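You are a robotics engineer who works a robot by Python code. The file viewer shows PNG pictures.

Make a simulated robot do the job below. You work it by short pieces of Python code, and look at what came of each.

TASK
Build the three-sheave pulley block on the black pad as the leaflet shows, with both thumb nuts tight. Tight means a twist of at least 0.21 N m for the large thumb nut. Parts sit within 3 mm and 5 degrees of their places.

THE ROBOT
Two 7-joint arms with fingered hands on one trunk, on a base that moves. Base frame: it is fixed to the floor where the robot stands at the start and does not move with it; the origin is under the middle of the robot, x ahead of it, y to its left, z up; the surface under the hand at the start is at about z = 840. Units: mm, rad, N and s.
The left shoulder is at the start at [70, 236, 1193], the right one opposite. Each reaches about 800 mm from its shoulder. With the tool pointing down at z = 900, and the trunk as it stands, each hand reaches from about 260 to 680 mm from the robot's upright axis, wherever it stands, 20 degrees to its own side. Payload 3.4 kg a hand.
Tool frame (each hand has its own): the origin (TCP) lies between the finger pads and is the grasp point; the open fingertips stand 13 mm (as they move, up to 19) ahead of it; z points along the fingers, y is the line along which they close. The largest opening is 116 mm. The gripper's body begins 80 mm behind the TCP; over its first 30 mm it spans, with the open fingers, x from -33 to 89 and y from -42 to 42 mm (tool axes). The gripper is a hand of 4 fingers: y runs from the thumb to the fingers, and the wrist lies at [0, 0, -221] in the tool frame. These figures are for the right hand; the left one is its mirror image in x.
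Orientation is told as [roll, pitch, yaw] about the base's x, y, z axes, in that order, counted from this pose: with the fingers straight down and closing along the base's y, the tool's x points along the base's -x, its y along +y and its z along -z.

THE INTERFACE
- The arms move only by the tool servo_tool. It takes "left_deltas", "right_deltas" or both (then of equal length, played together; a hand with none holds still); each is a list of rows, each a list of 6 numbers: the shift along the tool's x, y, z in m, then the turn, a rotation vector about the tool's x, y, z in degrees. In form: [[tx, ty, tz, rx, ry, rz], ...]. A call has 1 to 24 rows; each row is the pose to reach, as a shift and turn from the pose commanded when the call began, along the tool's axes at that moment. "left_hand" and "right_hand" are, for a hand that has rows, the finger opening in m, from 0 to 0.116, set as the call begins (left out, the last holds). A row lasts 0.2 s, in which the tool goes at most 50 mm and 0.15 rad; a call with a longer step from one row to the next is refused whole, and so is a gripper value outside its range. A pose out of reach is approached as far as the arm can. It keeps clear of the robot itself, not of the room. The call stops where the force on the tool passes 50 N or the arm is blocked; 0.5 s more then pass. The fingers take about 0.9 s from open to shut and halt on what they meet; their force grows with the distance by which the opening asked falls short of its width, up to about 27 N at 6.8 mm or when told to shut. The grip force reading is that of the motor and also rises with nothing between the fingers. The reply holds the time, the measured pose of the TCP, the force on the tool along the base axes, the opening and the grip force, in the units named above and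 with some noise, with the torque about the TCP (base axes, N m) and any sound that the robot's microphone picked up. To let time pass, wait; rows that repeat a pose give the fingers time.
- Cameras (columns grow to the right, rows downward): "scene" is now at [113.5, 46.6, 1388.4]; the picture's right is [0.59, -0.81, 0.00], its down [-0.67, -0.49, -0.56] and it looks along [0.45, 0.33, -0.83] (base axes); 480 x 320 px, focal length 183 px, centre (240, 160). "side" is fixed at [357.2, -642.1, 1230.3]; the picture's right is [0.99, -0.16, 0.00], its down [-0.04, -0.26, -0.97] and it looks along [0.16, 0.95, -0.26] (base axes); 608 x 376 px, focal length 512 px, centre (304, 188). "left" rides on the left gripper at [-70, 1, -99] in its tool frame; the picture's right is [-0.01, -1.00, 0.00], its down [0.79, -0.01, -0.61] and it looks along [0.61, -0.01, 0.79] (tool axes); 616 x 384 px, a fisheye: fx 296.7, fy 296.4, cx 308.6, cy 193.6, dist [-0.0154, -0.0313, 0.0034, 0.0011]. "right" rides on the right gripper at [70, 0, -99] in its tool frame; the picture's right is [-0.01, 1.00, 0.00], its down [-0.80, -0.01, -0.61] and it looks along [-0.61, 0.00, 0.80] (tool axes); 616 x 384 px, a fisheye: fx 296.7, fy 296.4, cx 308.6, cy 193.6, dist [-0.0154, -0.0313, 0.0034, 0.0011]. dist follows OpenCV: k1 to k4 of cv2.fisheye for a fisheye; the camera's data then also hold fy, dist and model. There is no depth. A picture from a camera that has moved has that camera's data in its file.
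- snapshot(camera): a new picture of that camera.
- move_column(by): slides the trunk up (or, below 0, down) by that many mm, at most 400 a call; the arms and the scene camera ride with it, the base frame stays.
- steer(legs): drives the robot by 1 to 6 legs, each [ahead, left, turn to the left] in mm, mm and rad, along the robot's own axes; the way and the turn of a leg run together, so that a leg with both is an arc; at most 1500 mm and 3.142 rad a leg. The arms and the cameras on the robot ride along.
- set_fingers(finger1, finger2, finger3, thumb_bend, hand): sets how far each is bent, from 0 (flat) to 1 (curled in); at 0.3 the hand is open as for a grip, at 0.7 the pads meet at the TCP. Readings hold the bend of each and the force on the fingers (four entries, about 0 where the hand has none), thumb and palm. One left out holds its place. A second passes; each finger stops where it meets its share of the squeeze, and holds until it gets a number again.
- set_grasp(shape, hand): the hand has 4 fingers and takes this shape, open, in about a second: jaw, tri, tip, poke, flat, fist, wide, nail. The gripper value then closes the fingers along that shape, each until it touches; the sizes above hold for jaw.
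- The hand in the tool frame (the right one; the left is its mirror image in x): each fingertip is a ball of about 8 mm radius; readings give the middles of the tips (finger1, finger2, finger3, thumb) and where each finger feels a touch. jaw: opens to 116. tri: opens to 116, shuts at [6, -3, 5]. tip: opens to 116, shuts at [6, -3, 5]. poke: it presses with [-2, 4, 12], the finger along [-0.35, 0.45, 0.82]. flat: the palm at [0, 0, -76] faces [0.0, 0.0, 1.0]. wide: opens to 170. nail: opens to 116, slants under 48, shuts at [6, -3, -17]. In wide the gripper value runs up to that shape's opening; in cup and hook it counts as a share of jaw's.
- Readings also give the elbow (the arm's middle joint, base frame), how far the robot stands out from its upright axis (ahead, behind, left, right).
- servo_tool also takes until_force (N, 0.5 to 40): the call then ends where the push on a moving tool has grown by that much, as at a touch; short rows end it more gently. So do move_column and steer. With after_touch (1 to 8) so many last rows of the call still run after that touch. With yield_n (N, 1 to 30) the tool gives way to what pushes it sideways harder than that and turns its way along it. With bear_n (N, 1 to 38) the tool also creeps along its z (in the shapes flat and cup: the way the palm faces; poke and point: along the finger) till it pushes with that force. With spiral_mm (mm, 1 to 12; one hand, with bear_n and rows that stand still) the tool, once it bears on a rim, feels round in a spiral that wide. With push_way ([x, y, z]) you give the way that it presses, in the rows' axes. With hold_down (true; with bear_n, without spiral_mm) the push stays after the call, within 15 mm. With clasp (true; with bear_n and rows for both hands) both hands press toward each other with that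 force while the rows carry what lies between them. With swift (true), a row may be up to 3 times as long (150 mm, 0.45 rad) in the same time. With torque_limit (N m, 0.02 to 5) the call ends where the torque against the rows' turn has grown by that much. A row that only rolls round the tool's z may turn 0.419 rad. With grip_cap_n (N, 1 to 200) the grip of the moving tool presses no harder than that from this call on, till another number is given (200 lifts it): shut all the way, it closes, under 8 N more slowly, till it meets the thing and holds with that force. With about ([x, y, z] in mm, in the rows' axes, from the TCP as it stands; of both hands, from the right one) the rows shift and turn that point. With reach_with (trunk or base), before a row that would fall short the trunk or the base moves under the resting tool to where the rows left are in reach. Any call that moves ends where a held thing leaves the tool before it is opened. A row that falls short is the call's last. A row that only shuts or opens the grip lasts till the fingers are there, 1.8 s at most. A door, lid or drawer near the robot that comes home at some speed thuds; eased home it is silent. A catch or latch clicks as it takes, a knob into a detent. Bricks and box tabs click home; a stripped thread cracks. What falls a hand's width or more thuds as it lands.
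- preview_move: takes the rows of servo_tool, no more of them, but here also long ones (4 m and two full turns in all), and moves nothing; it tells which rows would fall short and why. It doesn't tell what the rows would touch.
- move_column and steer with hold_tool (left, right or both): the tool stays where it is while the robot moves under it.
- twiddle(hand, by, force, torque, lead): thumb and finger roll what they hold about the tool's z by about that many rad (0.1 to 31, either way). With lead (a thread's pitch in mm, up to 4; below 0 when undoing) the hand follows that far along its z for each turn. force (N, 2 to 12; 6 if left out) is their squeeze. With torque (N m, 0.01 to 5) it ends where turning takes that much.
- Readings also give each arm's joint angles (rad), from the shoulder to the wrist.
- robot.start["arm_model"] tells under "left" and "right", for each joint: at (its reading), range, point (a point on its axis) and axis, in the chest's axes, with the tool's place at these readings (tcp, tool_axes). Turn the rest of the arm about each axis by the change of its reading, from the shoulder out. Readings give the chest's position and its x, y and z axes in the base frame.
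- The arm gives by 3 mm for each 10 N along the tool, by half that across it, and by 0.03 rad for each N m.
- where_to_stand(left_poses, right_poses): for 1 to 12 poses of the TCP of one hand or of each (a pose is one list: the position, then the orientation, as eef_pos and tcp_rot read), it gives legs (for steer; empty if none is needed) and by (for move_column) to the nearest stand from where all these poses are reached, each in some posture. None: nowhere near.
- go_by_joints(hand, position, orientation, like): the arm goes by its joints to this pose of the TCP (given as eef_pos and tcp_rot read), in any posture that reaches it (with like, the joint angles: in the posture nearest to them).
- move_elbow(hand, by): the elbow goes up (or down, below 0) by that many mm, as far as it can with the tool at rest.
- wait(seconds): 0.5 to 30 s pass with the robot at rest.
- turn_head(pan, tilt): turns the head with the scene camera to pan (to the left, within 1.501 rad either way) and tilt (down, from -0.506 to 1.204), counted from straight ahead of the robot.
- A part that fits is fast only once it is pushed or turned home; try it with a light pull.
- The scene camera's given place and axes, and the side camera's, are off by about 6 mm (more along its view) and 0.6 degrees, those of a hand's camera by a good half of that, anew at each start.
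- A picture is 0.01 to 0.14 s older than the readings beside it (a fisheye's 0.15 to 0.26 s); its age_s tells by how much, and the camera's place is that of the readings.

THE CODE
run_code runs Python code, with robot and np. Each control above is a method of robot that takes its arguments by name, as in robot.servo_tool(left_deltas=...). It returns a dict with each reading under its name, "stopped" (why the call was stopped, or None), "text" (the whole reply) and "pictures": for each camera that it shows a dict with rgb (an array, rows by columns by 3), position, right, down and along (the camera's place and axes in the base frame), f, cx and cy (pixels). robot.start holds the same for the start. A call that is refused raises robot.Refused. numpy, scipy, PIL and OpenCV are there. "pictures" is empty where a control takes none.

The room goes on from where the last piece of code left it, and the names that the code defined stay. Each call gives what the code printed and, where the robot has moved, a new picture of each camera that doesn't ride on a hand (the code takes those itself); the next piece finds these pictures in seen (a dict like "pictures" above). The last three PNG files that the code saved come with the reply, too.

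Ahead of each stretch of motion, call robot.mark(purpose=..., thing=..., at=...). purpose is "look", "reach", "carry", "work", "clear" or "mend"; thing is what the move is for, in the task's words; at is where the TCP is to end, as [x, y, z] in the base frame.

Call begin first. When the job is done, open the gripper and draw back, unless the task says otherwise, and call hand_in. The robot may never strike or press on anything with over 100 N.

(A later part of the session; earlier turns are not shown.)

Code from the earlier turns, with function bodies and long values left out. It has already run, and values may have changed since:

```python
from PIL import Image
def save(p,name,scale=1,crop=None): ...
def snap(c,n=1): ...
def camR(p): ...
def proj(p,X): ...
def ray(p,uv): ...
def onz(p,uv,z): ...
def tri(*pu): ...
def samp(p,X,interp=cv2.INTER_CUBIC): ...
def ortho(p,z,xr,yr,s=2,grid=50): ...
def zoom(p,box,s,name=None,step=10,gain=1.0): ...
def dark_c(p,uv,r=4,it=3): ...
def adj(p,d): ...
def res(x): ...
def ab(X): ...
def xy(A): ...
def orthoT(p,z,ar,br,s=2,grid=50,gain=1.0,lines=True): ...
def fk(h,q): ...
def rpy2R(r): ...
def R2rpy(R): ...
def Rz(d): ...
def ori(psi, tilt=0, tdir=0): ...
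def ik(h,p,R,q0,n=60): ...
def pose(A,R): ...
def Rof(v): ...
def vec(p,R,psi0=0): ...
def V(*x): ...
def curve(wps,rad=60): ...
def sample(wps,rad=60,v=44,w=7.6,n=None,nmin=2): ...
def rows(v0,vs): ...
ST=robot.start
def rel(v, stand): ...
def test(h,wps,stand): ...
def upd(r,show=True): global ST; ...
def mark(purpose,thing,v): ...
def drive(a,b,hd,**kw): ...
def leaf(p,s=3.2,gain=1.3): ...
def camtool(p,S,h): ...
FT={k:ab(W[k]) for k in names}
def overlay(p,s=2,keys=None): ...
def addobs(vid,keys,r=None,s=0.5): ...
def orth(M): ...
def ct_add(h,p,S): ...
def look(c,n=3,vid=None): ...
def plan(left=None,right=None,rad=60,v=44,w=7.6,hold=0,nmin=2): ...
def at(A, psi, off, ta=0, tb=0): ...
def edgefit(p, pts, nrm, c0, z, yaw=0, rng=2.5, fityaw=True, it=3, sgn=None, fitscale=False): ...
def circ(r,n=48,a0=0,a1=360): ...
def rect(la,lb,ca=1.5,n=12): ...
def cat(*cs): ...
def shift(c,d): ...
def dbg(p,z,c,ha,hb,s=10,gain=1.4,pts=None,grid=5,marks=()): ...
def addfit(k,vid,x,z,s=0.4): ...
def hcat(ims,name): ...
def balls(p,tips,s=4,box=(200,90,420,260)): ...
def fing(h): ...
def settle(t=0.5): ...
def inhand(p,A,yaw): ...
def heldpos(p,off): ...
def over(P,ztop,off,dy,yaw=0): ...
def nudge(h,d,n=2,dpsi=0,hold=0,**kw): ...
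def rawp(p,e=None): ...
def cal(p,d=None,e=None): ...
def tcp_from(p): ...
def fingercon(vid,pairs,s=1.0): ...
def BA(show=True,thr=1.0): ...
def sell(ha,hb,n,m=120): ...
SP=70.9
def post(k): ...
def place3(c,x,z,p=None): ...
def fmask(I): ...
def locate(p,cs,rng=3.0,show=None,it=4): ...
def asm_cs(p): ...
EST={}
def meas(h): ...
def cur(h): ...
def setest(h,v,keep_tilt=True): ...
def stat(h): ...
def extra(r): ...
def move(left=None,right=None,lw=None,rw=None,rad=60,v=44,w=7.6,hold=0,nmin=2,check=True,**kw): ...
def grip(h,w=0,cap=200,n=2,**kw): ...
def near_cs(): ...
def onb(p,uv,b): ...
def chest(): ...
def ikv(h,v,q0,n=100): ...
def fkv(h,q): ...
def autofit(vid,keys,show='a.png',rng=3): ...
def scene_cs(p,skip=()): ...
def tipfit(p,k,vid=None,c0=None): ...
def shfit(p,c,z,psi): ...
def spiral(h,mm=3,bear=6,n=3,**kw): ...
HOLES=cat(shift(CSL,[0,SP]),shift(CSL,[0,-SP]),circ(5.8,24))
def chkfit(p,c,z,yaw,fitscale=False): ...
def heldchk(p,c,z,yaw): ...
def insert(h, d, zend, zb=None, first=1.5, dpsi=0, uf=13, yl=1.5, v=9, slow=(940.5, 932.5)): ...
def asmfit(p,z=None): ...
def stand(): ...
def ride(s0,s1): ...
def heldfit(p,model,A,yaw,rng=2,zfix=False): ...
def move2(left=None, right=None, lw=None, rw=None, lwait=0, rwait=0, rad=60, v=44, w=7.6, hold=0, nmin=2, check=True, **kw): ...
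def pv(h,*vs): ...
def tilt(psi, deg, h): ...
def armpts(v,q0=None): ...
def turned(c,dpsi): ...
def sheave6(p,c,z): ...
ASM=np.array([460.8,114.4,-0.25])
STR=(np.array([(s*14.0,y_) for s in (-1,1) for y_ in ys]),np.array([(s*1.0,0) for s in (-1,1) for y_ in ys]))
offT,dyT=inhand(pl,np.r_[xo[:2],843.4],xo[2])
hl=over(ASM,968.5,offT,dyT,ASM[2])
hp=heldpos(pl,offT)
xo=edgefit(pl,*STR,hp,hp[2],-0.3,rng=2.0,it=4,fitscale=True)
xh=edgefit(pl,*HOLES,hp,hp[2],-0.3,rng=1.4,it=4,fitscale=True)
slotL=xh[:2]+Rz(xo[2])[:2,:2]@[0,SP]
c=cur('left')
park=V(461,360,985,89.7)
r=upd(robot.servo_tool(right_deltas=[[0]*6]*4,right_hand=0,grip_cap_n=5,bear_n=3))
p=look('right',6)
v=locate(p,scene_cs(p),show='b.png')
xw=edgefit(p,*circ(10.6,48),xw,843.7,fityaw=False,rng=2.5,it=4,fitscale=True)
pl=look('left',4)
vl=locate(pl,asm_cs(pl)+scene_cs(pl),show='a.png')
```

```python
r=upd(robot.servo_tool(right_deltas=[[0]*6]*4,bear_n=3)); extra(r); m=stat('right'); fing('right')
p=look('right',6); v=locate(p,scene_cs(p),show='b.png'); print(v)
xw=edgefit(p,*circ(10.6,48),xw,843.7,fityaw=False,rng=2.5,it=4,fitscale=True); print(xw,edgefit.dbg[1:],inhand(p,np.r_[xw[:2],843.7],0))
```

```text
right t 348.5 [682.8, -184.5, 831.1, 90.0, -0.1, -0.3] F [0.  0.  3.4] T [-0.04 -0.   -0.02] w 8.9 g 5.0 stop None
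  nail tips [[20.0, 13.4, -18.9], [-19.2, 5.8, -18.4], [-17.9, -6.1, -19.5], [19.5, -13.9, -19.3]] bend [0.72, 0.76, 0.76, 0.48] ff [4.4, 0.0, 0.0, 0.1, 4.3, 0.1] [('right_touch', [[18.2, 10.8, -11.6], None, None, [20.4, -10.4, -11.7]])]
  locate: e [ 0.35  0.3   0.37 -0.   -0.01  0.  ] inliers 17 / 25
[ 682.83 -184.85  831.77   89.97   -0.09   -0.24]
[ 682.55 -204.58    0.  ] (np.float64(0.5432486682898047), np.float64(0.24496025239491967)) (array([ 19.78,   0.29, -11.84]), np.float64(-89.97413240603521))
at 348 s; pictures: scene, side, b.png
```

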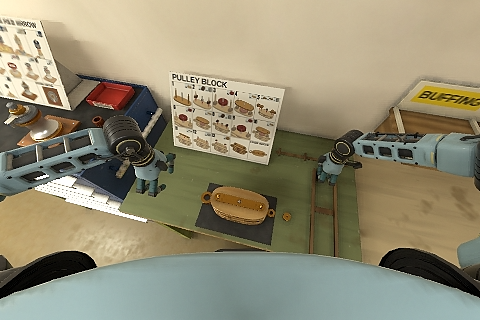

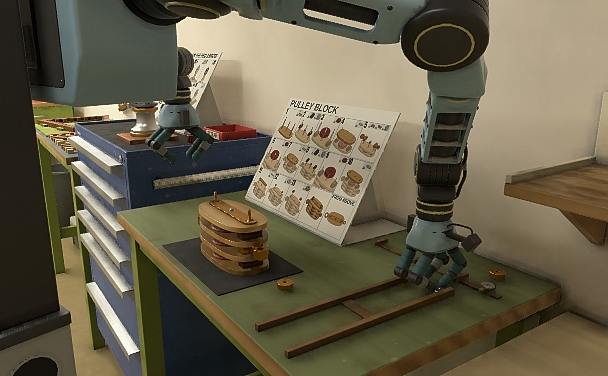

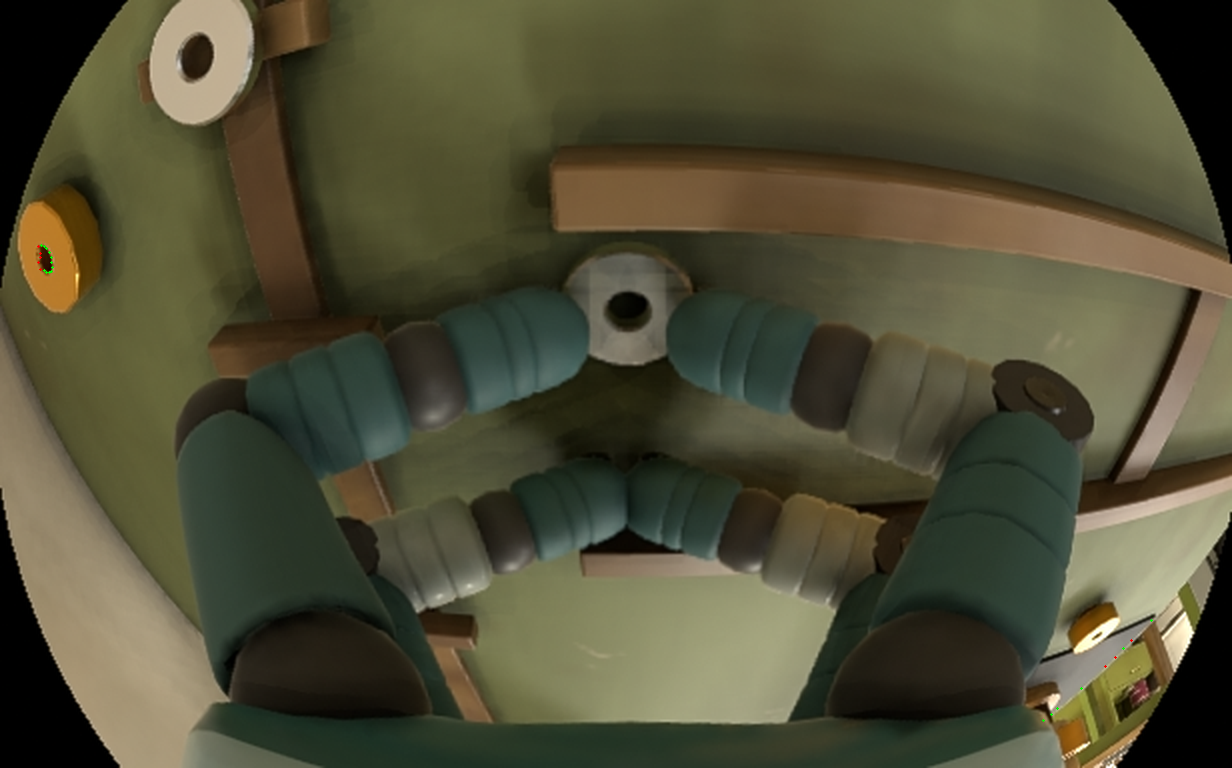

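```python
xh=edgefit(p,*circ(3.4,24),xw,843.7,fityaw=False,rng=1.2,it=4,fitscale=True); offW,_=inhand(p,np.r_[xh[:2],843.7],0); print(xh,edgefit.dbg[1:],offW)
setest('right',v); c=cur('right')
vs=[c+[0,0,dz,0,0,0] for dz in (4,11,19,27,35,35)]
mark('carry','washer',vs[-1])
r=upd(robot.servo_tool(right_deltas=rows(c,vs))); extra(r); EST['right']=vs[-1].copy(); stat('right'); fing('right')
p=look('right',6); v=locate(p,scene_cs(p),show='b.png'); print(v); hp=heldpos(p,offW); print(hp)
xh=edgefit(p,*circ(3.4,24),hp,hp[2],fityaw=False,rng=1.2,it=4,fitscale=True); print(xh,edgefit.dbg[1:]); 
dbg(p,hp[2],xh,16,16,22,1.4,pts=np.vstack([circ(10.6,48)[0]+xh[:2],circ(3.4,24)[0]+xh[:2]])).save('a.png')
```

```text
[ 682.55 -204.17    0.  ] (np.float64(0.005172253842848022), np.float64(0.3878213252367491)) [ 19.37   0.29 -11.84]
right t 350.6 [682.5, -186.0, 864.6, 90.1, -0.1, -0.1] F [-0.1  0.5  0.7] T [ 0.04 -0.02  0.  ] w 8.5 g 5.0 stop None
  nail tips [[18.9, 14.6, -17.8], [-19.2, 5.8, -18.4], [-17.9, -6.1, -19.5], [19.8, -13.7, -18.4]] bend [0.72, 0.76, 0.76, 0.48] ff [2.6, 0.0, 0.0, 0.0, 2.7, 0.0] [('right_touch', [[17.1, 10.9, -9.0], None, None, [22.2, -11.3, -10.1]])]
  locate: e [0.09 0.56 0.31 0.01 0.   0.01] inliers 18 / 28
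[ 681.98 -185.25  865.25   90.08   -0.06   -0.13]
[ 681.73 -204.6   877.14]
[ 682.1  -205.28    0.  ] (np.float64(0.006695285378728178), np.float64(0.5214828663474887))
at 351 s; pictures: scene, side, b.png, a.png
```

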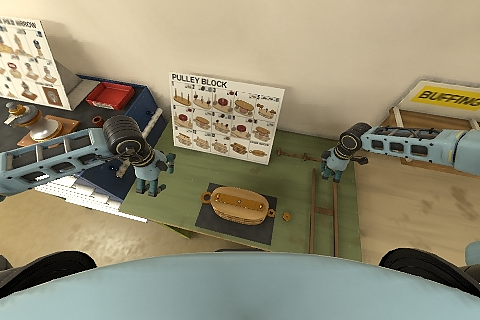

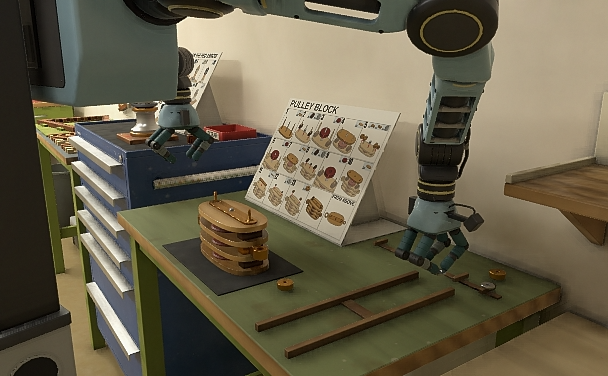

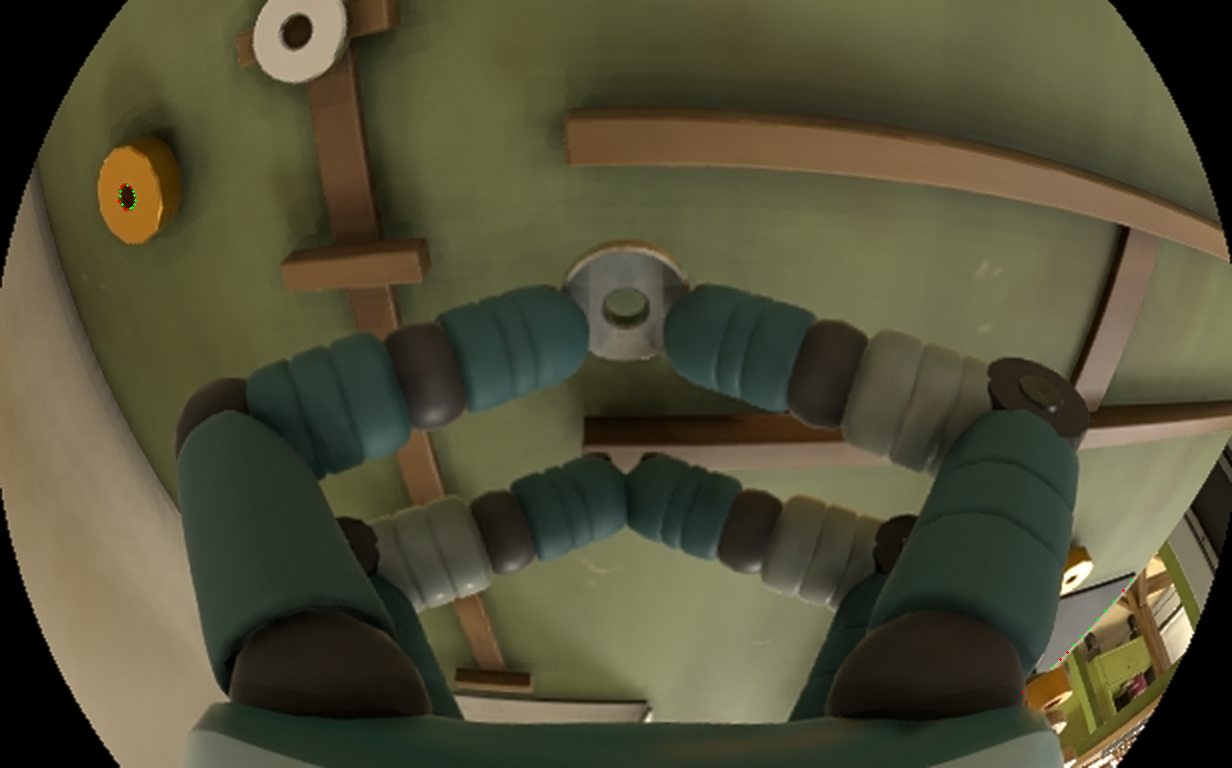

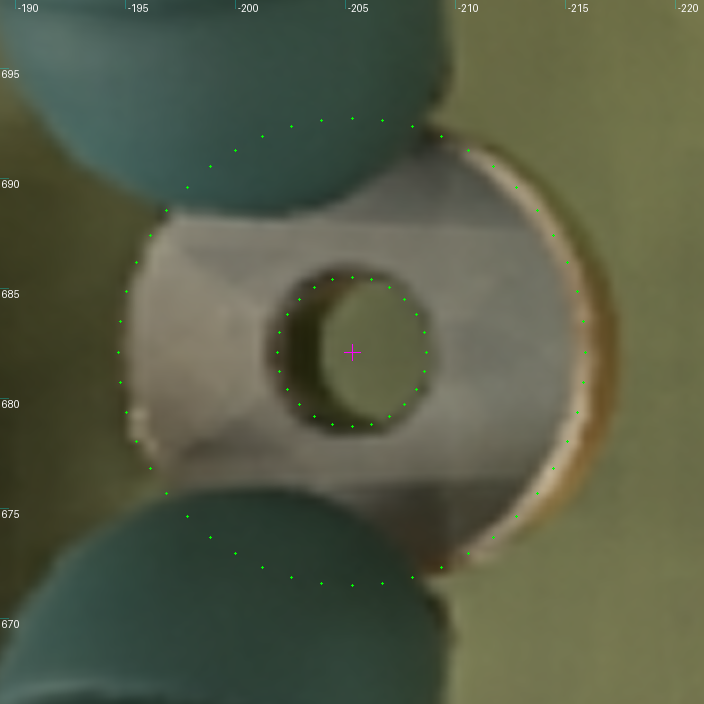

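```python
offW=np.array([19.6,-0.1,-11.0]); setest('right',(v+meas('right'))/2); c=cur('right')
ASM=np.array([460.85,114.25,-0.2])
hr=at(np.r_[post('L'),967.5],90,offW); print(hr)
mark('carry','washer',hr)
r=move2(right=[V(650,-150,960,90),V(hr[0]+15,hr[1]-20,972,90),hr],rad=35,v=36,hold=2)
fing('right')
p=look('right',6); v=locate(p,asm_cs(p)+scene_cs(p),show='a.png'); print(v); hp=heldpos(p,offW); print(hp); y=asmfit(p)
xh=edgefit(p,*circ(3.8,24),hp,hp[2],fityaw=False,rng=1.2,it=4,fitscale=True); print(xh,edgefit.dbg[1:])
dbg(p,hp[2],xh,20,24,18,1.4,pts=np.vstack([circ(10.6,48)[0]+xh[:2],circ(3.8,24)[0]+xh[:2]])).save('b.png')
pl=look('left',6); zoom(pl,(275,280,340,365),11,'c.png',gain=1.3)
```

```text
[461.   204.75 956.5   90.     0.     0.  ]
right t 351.7 [669.8, -172.6, 904.7, 89.9, 0.2, -0.0] F [-1.  -0.3 -0.1] T [0.01 0.03 0.03] w 0.0 g 1.8 stop stopped in row 4 (right hand): the held thing left the tool; the commanded pose is now the measured one
  (estimate reset)
['stopped in row 4 (right hand): the held thing left the tool; the commanded pose is now the measured one']
  nail tips [[18.7, 8.0, -18.2], [-18.4, 6.0, -15.5], [-19.3, -6.5, -15.4], [19.3, -7.5, -17.9]] bend [0.75, 0.76, 0.76, 0.53] ff [0.0, 0.1, 0.0, 0.0, 0.0, 0.1] []
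  locate: e [-0.05 -0.38 -1.19 -0.01 -0.01 -0.01] inliers 6 / 13
[ 668.99 -172.58  903.67   89.91    0.15   -0.12]
[ 669.03 -192.16  914.71]
  cheek [460.8  130.63  -1.94] 0.78
[ 669.25 -191.44    0.  ] (np.float64(0.1560009866232523), np.float64(-0.8792555662254795))
at 352 s; pictures: scene, side, a.png, b.png, c.png
```

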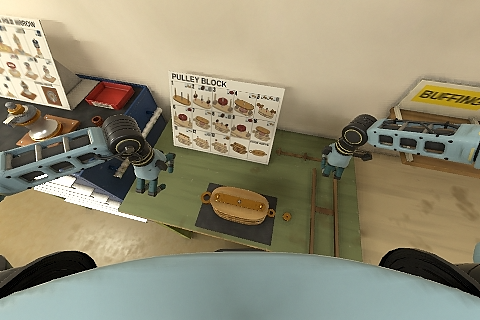

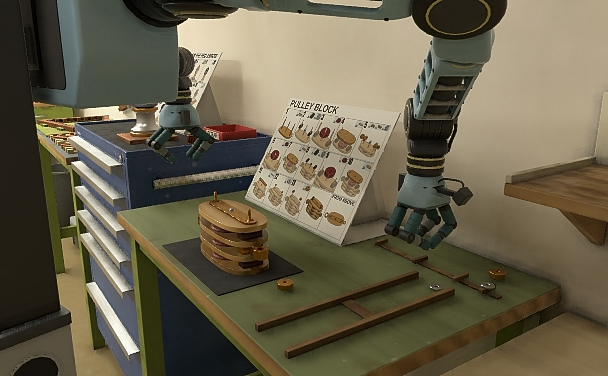

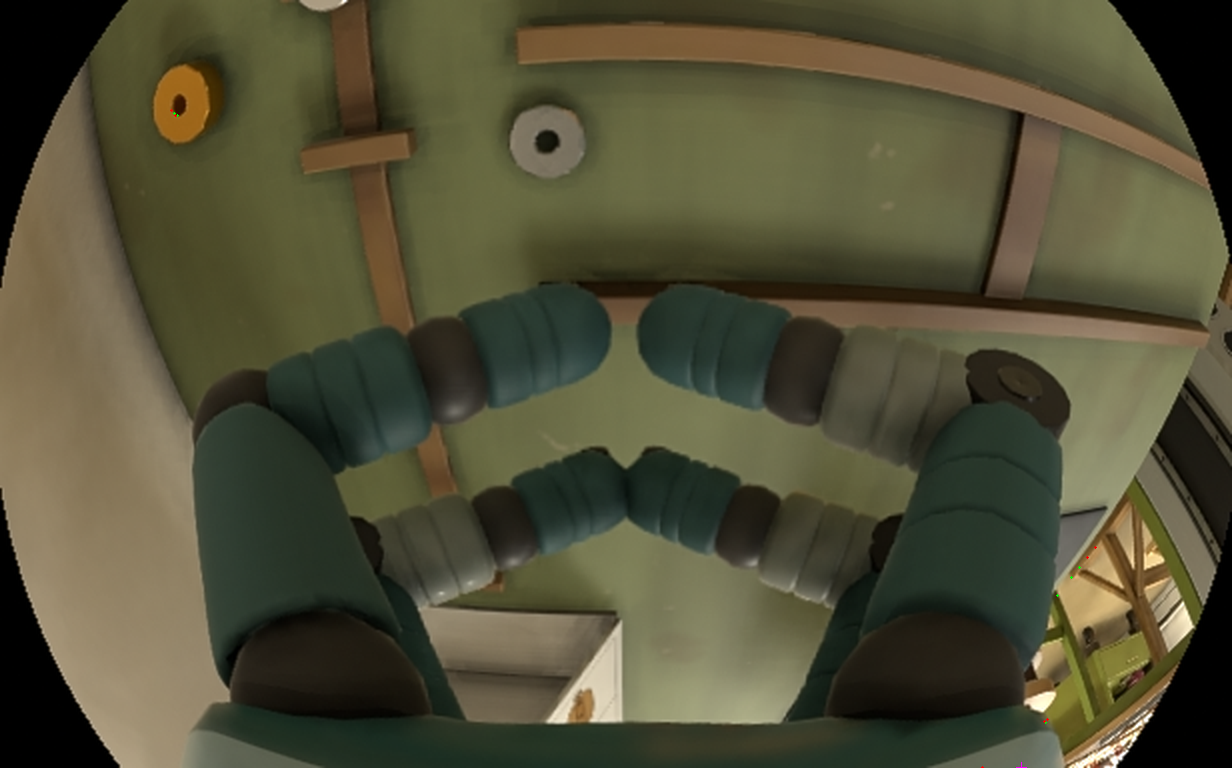

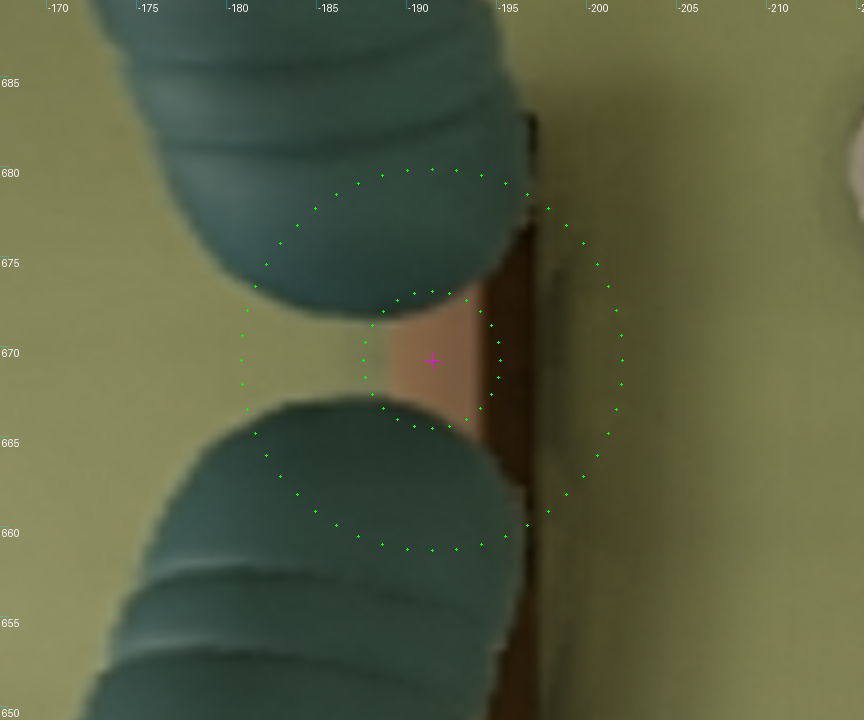

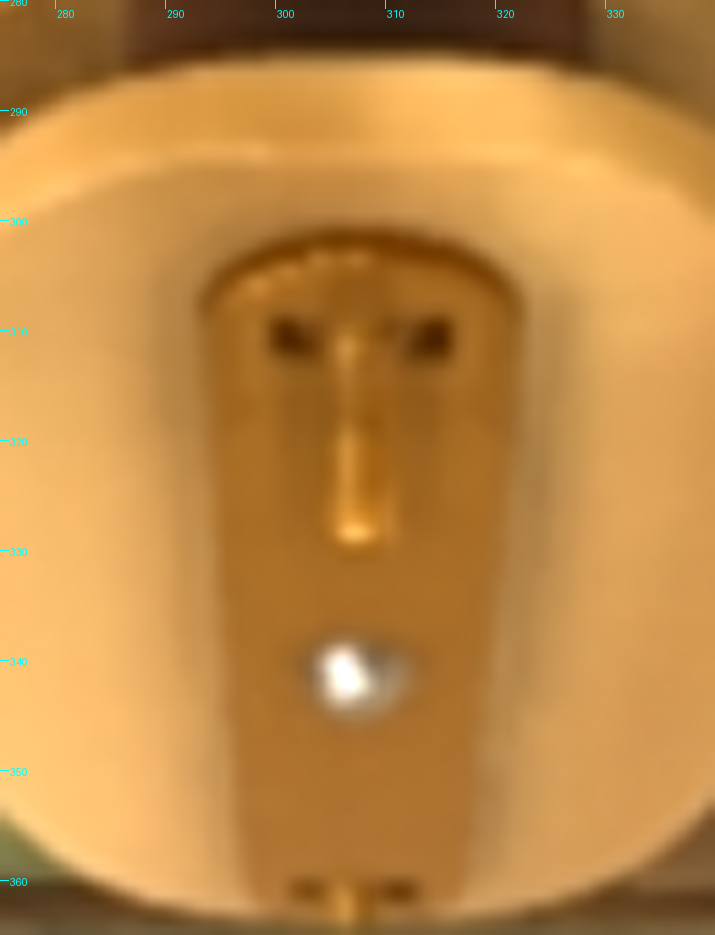

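```python
mark('mend','washer',cur('right'))
r=upd(robot.set_grasp(shape='tip',hand='right')); extra(r); setest('right',stat('right'))
p=look('right',6); v=locate(p,scene_cs(p)); print(v)
c0=ab(onz(cal(p),np.array([273.5,70.5]),843.9)); xw=edgefit(p,*circ(10.6,48),c0,843.9,fityaw=False,rng=2.5,it=4,fitscale=True); print(xw,edgefit.dbg[1:])
FT['w1']=np.r_[xw[:2],843.9]
gW=at([742.5,-256.3,853.4],0,[19,0,4.5],6,0); hW=gW+[0,0,30,0,0,0]
mark('reach','washer',hW)
r=move2(right=[V(735,-235,905,25,4,0),hW],rw=34,hold=2)
print(np.round(ab(ST['right_elbow'])))
p=look('right',12); v=locate(p,scene_cs(p),show='a.png'); print(v,ab(cal(p)['position']))
for k,z in (('w1',843.9),('w2',855.3)):
    x=edgefit(p,*circ(10.6,48),FT[k],z,fityaw=False,rng=2.5,it=4,fitscale=True); print(k,x,edgefit.dbg[1:])
dbg(p,855.3,FT['w2'],28,34,15,1.5,grid=2).save('b.png')
```

```text
right t 352.6 [668.2, -172.5, 905.3, 90.0, 0.2, -0.1] F [ 0.2 -0.8 -0.6] T [-0.   -0.01 -0.01] w 113.0 g 0.2 stop None
  locate: e [ 0.55  0.29 -0.15  0.   -0.01  0.  ] inliers 19 / 24
[ 668.51 -172.46  904.91   90.      0.21   -0.2 ]
[ 690.28 -203.49    0.  ] (np.float64(0.6383590763504547), np.float64(-1.0632946869748265))
right t 356.0 [760.5, -258.2, 889.6, -0.0, 6.2, -0.1] F [ 0.5 -0.1 -0. ] T [ 0.01 -0.   -0.01] w 33.8 g 0.0 stop None
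[ 496. -349. 1279.]
  locate: e [ 0.77 -0.35  0.66 -0.   -0.01 -0.  ] inliers 9 / 9
[ 760.97 -257.65  890.9     0.06    6.2    -0.09] [ 683.34 -257.69  978.26]
w1 [ 680.89 -205.16    0.  ] (np.float64(4.046085223117422), np.float64(5.439028712176092))
w2 [ 742.2  -256.24    0.  ] (np.float64(0.0210774150741473), np.float64(0.364472756980575))
at 356 s; pictures: scene, side, a.png, b.png
```

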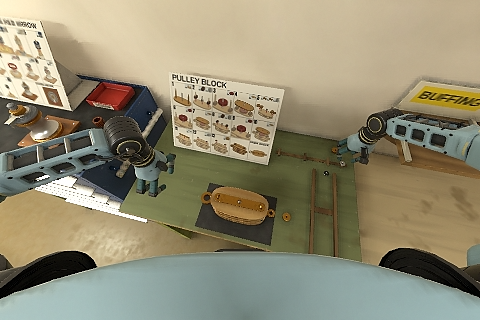

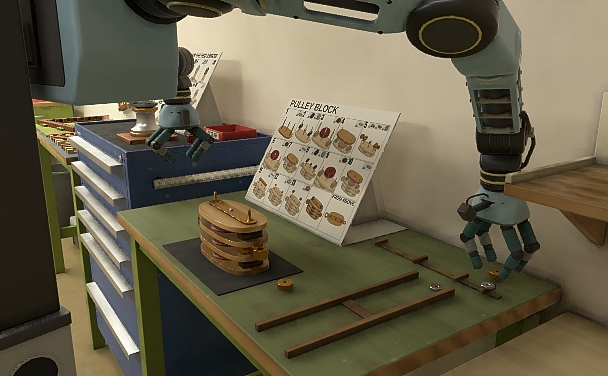

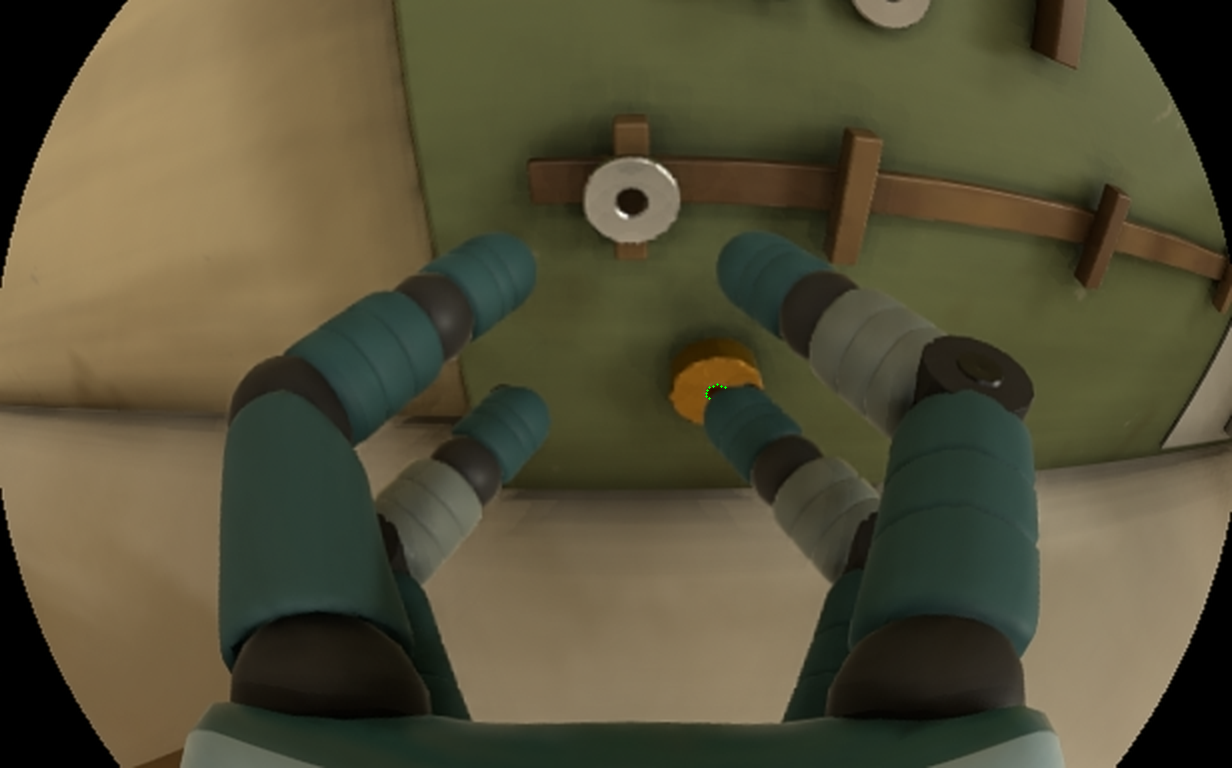

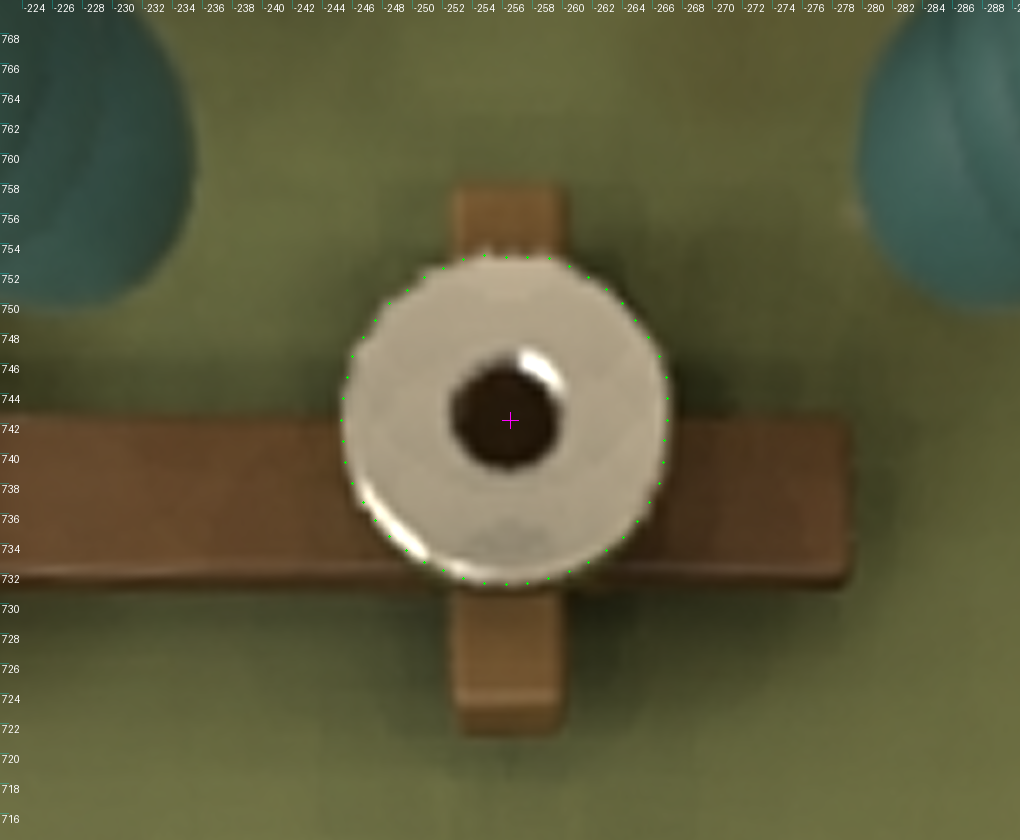

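```python
setest('right',(v+meas('right'))/2)
gW=at([742.35,-256.25,853.6],0,[19,0,4.5],6,0)
mark('reach','washer',gW)
r=move2(right=[gW+[0,0,8,0,0,0],gW],v=10,hold=3,rw=29)
fing('right')
p=look('right',12); v=vec(*tcp_from(p),0); print(v,ab(cal(p)['position']))
x=edgefit(p,*circ(10.6,48),FT['w2'],855.3,fityaw=False,rng=2.5,it=4,fitscale=True); print(x,edgefit.dbg[1:],inhand(p,np.r_[x[:2],853.5],0))
dbg(p,855.3,x,28,34,15,1.5,grid=2).save('b.png')
zoom(look('side',10),(455,255,515,305),18,'a.png',gain=1.7)
```

```text
right t 357.7 [761.4, -255.6, 861.3, 0.0, 6.2, -0.1] F [ 0.2 -0.3  0.4] T [0.03 0.01 0.02] w 27.1 g 0.0 stop None
  tip tips [[18.0, 22.9, 5.2], [-18.9, 23.5, 4.7], [-18.9, -22.7, 4.8], [17.8, -21.6, 4.6]] bend [0.6, 0.6, 0.6, 0.61] ff [0.0, 0.0, 0.0, 0.0, 0.1, 0.0] []
[ 761.62 -255.26  861.71    0.04    6.18   -0.16] [ 684.02 -255.15  949.1 ]
[ 743.24 -256.23    0.  ] (np.float64(0.09567565207971038), np.float64(0.3295842316099301)) (array([19.16, -0.94,  6.19]), np.float64(-0.037005085683915695))
at 358 s; pictures: scene, side, b.png, a.png
```

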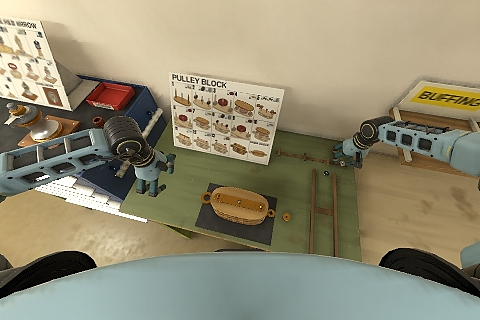

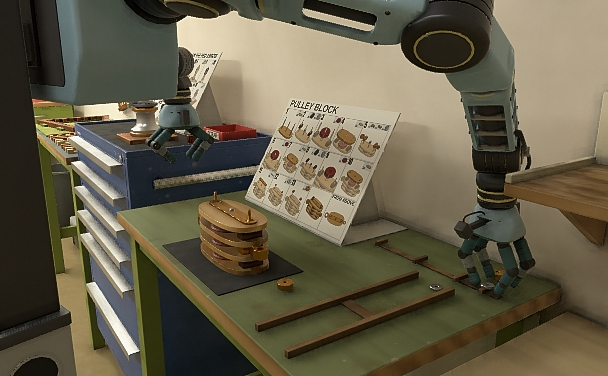

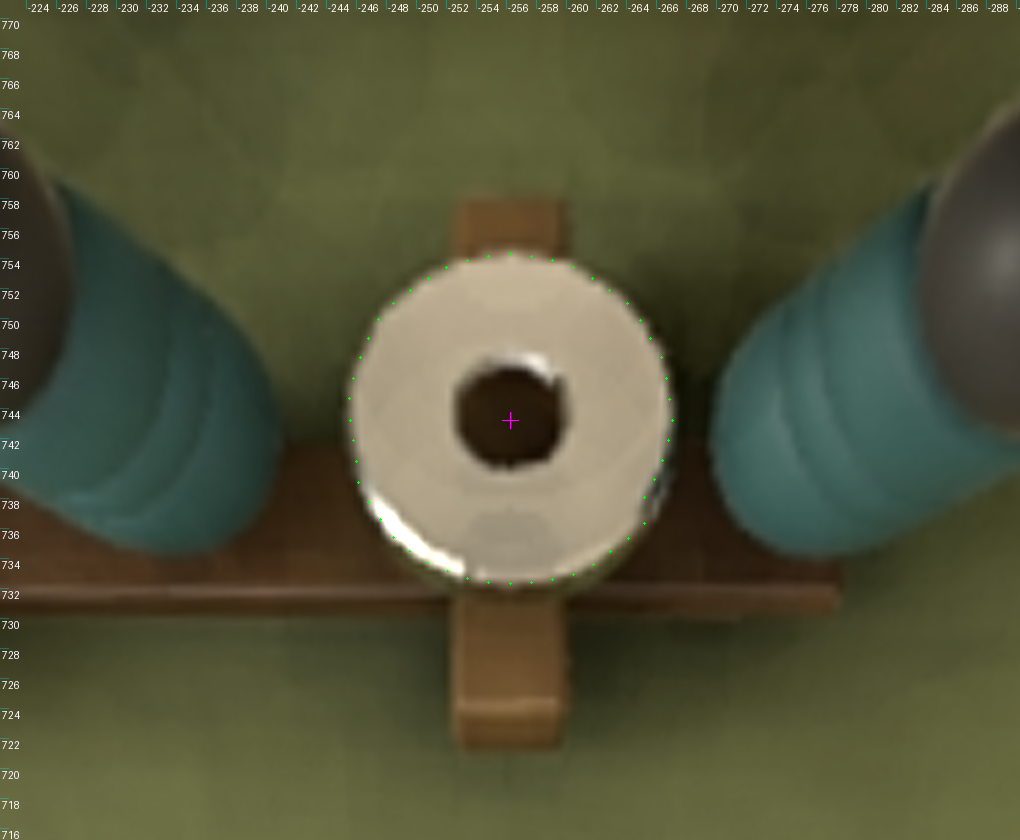

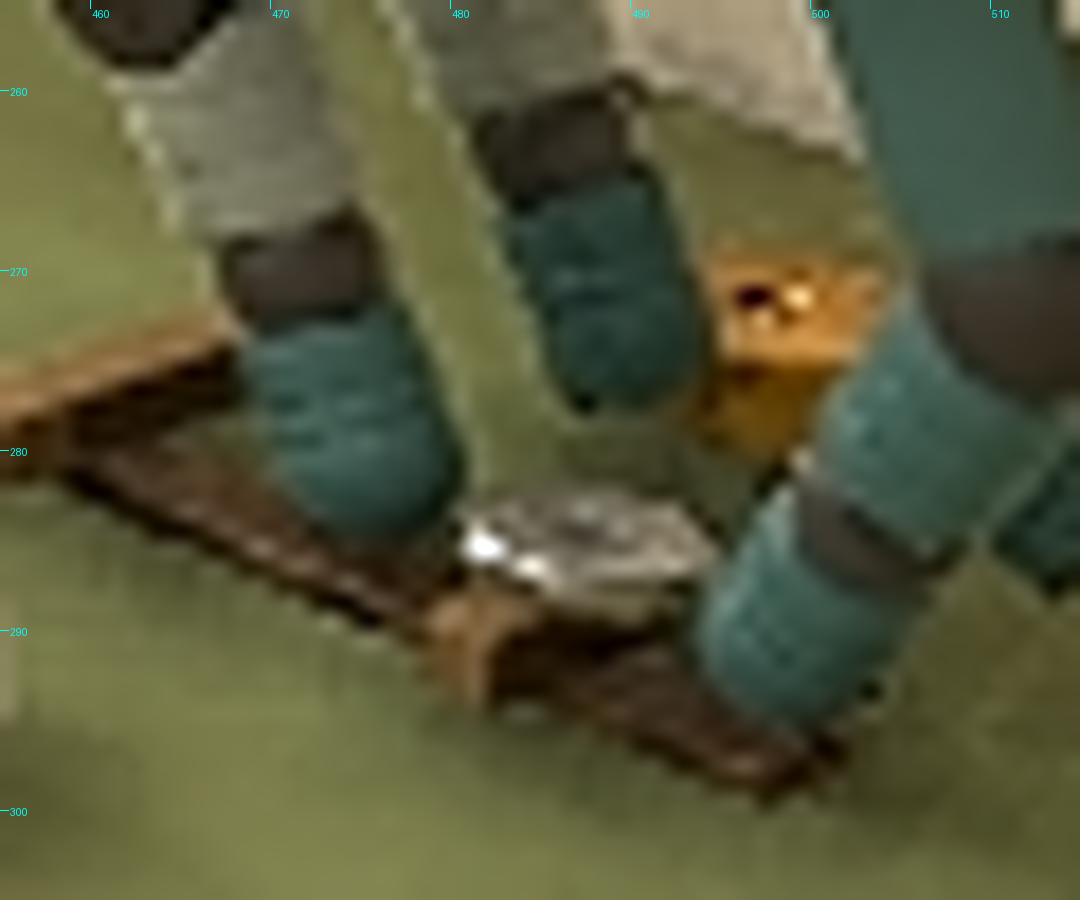

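```python
setest('right',v); t=v+[0.2,-1.4,-0.7,0,0,0]
r=move2(right=[t],nmin=1,hold=5,rw=0,grip_cap_n=6,check=False); fing('right')
settle(0.8); stat('right'); fing('right')
p=look('right',12); v=vec(*tcp_from(p),0); print(v)
x=edgefit(p,*circ(10.9,48),x,855.3,fityaw=False,rng=2,it=4,fitscale=True); print(x,edgefit.dbg[1:],inhand(p,np.r_[x[:2],853.5],0))
dbg(p,855.3,x,28,34,15,1.5,grid=2).save('b.png')
```

```text
right t 359.5 [762.7, -255.2, 859.3, 0.0, 6.2, -0.1] F [ 0.  -0.1  0.7] T [-0.02  0.01 -0.02] w 12.6 g 4.3 stop None
  tip tips [[19.2, 16.2, 3.9], [-19.1, 6.0, 4.2], [-19.4, -6.0, 3.9], [18.5, -15.8, 3.9]] bend [0.64, 0.71, 0.71, 0.63] ff [4.7, 0.1, 0.1, 0.1, 4.4, 0.0] [('right_touch', [[20.8, 11.5, 4.7], None, None, [21.3, -11.4, 4.2]])]
right t 360.3 [762.8, -255.6, 859.6, 0.0, 6.2, -0.1] F [0.1 0.3 0.3] T [0.02 0.   0.  ] w 12.2 g 3.1 stop None
  tip tips [[19.2, 16.2, 3.9], [-19.1, 6.0, 4.2], [-18.8, -7.0, 4.0], [19.8, -17.2, 4.2]] bend [0.64, 0.71, 0.71, 0.63] ff [3.2, 0.1, 0.0, 0.1, 2.6, 0.1] [('right_touch', [[20.6, 11.4, 5.9], None, None, [20.6, -11.2, 3.9]])]
[ 762.33 -254.8   859.44   -0.      6.13   -0.16]
[ 741.71 -254.76    0.  ] (np.float64(0.09314530249633511), np.float64(-0.13100581630154387)) (array([21.14,  0.05,  3.7 ]), np.float64(0.004291034628408852))
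at 360 s; pictures: scene, side, b.png
```

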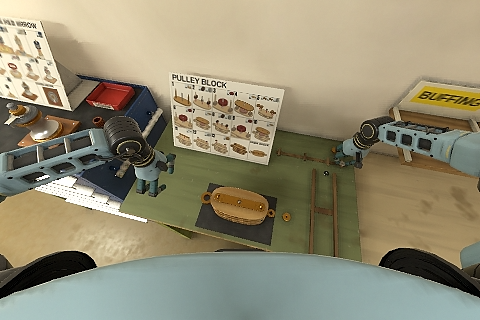

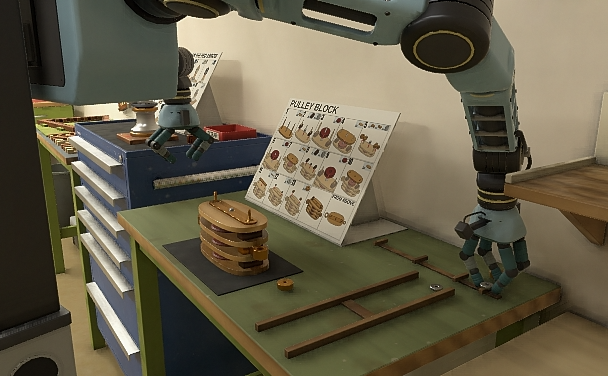

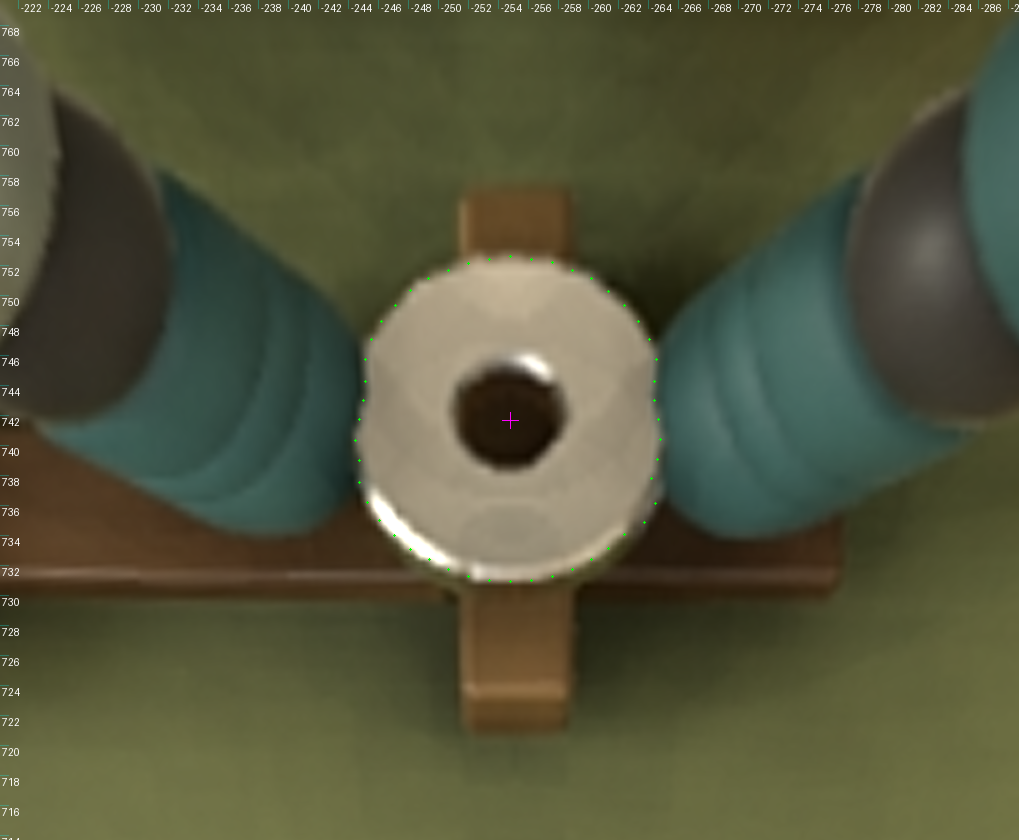

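```python
def wcheck(z=855.3,c=None,n=10,r0=3.6):
    p=look('right',n); x=edgefit(p,*circ(r0,24),c,z,fityaw=False,rng=1.5,it=4,fitscale=True)
    print('hole',x,np.round(edgefit.dbg[2],2),'in hand',inhand(p,np.r_[x[:2],z],0)[0],'pixel',np.round(proj(cal(p),xy(np.r_[x[:2],z])),2)); return p,x
p,xh=wcheck(c=x)
settle(2.0); stat('right'); fing('right')
p,xh=wcheck(c=xh)
```

```text
hole [ 741.86 -254.63    0.  ] -0.08 in hand [20.8   0.18  1.93] pixel [313.57 133.75]
right t 362.3 [762.8, -255.6, 859.6, 0.0, 6.2, -0.1] F [-0.1 -0.1  0.3] T [-0.02  0.01 -0.01] w 12.2 g 3.0 stop None
  tip tips [[19.2, 16.2, 3.9], [-19.1, 6.0, 4.2], [-18.8, -7.0, 4.0], [19.8, -17.2, 4.2]] bend [0.64, 0.71, 0.71, 0.63] ff [3.1, 0.0, 0.0, 0.0, 2.8, 0.0] [('right_touch', [[21.4, 12.8, 4.8], None, None, [19.7, -10.4, 4.5]])]
hole [ 741.87 -254.54    0.  ] -0.09 in hand [20.78  0.26  1.93] pixel [313.79 133.79]
at 362 s; pictures: scene, side
```

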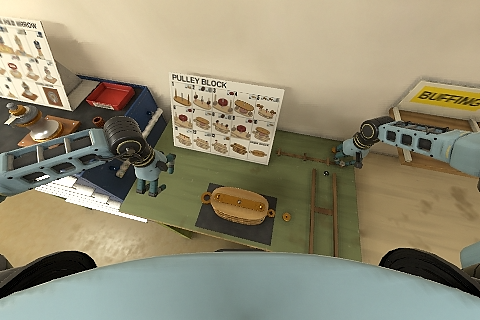

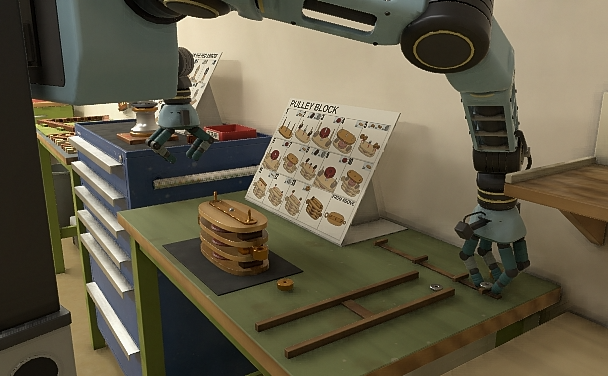

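```python
offW,_=inhand(p,np.r_[xh[:2],855.3],0); setest('right',(v+meas('right'))/2); c=cur('right')
vs=[c+[0,0,dz,0,0,0] for dz in (2,6,11,16,16)]
mark('carry','washer',vs[-1])
r=upd(robot.servo_tool(right_deltas=rows(c,vs))); extra(r); EST['right']=vs[-1].copy(); stat('right'); fing('right')
p=look('right',4); hp=heldpos(p,offW); p,xh=wcheck(hp[2],hp)
dbg(p,hp[2],xh,20,24,18,1.4,pts=np.vstack([circ(10.9,48)[0]+xh[:2],circ(3.6,24)[0]+xh[:2]])).save('b.png')
```

```text
right t 363.6 [761.6, -256.1, 875.0, 0.1, 6.2, -0.1] F [-1.   0.1 -0.5] T [0.01 0.   0.02] w 12.2 g 3.9 stop None
  tip tips [[19.4, 16.0, 4.5], [-19.1, 6.0, 4.2], [-18.8, -7.0, 4.0], [19.8, -17.2, 4.2]] bend [0.64, 0.71, 0.71, 0.63] ff [2.5, 0.0, 0.1, 0.0, 2.5, 0.1] [('right_touch', [[19.7, 11.0, 4.2], None, None, [20.7, -10.6, 3.3]])]
hole [ 741.96 -255.09    0.  ] 0.04 in hand [20.67  0.28  1.94] pixel [313.86 134.03]
at 364 s; pictures: scene, side, b.png
```

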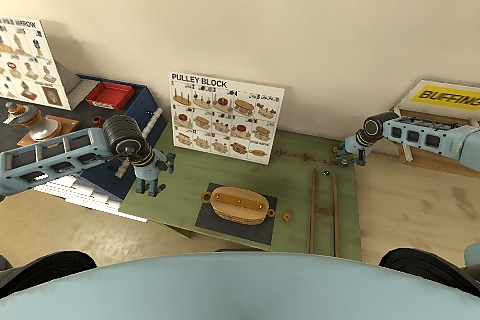

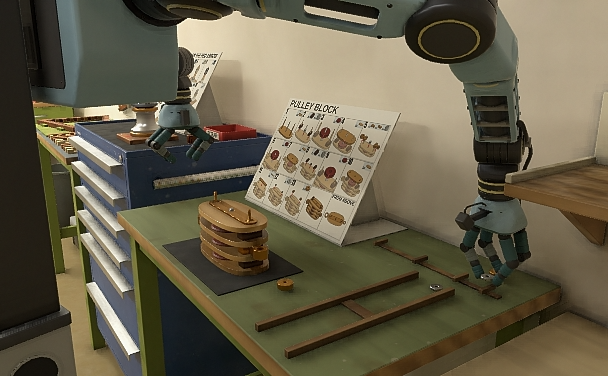

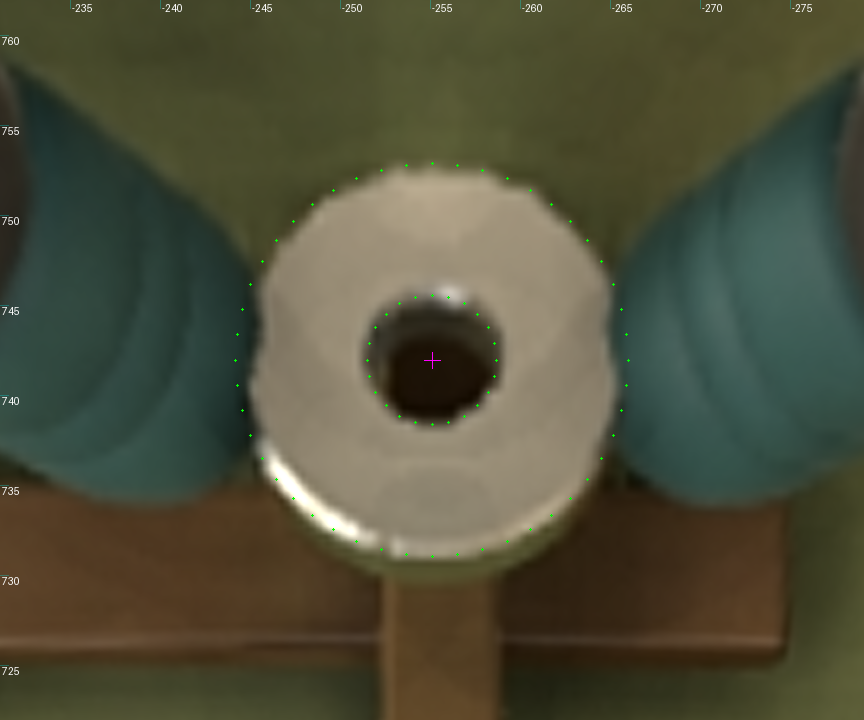

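```python
offW,_=inhand(p,np.r_[xh[:2],hp[2]],0); c=cur('right')
hr=at(np.r_[post('L'),967.5],0,offW,6.1,-0.1); print(hr)
mark('carry','washer',hr)
r=move2(right=[V(700,-195,888,0,6.1,0),V(575,20,930,0,6.1,0),V(hr[0]+12,hr[1]-18,984,0,6.1,0),hr],rad=50,v=29,hold=2)
fing('right')
p=look('right',8); v=locate(p,asm_cs(p)+scene_cs(p),show='a.png'); print(v); hp=heldpos(p,offW); print(hp); y=asmfit(p)
xh=edgefit(p,*circ(3.6,24),hp,hp[2],fityaw=False,rng=1.2,it=4,fitscale=True); print(xh,edgefit.dbg[1:])
dbg(p,hp[2],xh,26,24,16,1.4,pts=np.vstack([circ(10.9,48)[0]+xh[:2],circ(3.6,24)[0]+xh[:2]])).save('b.png')
pl=look('left',6); zoom(pl,(265,290,350,375),10,'c.png',gain=1.3)
```

```text
[481.45 184.87 971.63   0.     6.1   -0.1 ]
right t 368.9 [482.0, 184.4, 970.3, -0.0, 6.1, -0.1] F [-0.1  0.4 -0. ] T [-0.03 -0.01 -0.02] w 12.9 g 3.1 stop None
  tip tips [[19.3, 16.9, 4.1], [-19.1, 6.0, 4.2], [-18.8, -7.0, 4.0], [18.6, -16.3, 3.7]] bend [0.64, 0.71, 0.71, 0.63] ff [1.9, 0.1, 0.0, 0.0, 1.9, 0.0] [('right_touch', [[20.5, 11.5, 3.7], None, None, [20.9, -9.7, 4.8]])]
  locate: e [-0.25  2.19 -0.88 -0.    0.01  0.  ] inliers 60 / 100
[481.9  186.5  969.79  -0.04   6.15  -0.  ]
[461.55 186.79 965.64]
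  cheek [460.64 114.07   0.13] 0.19
[460.08 187.14   0.  ] (np.float64(0.07742655431406739), np.float64(0.00659927831826905))
at 369 s; pictures: scene, side, a.png, b.png, c.png
```

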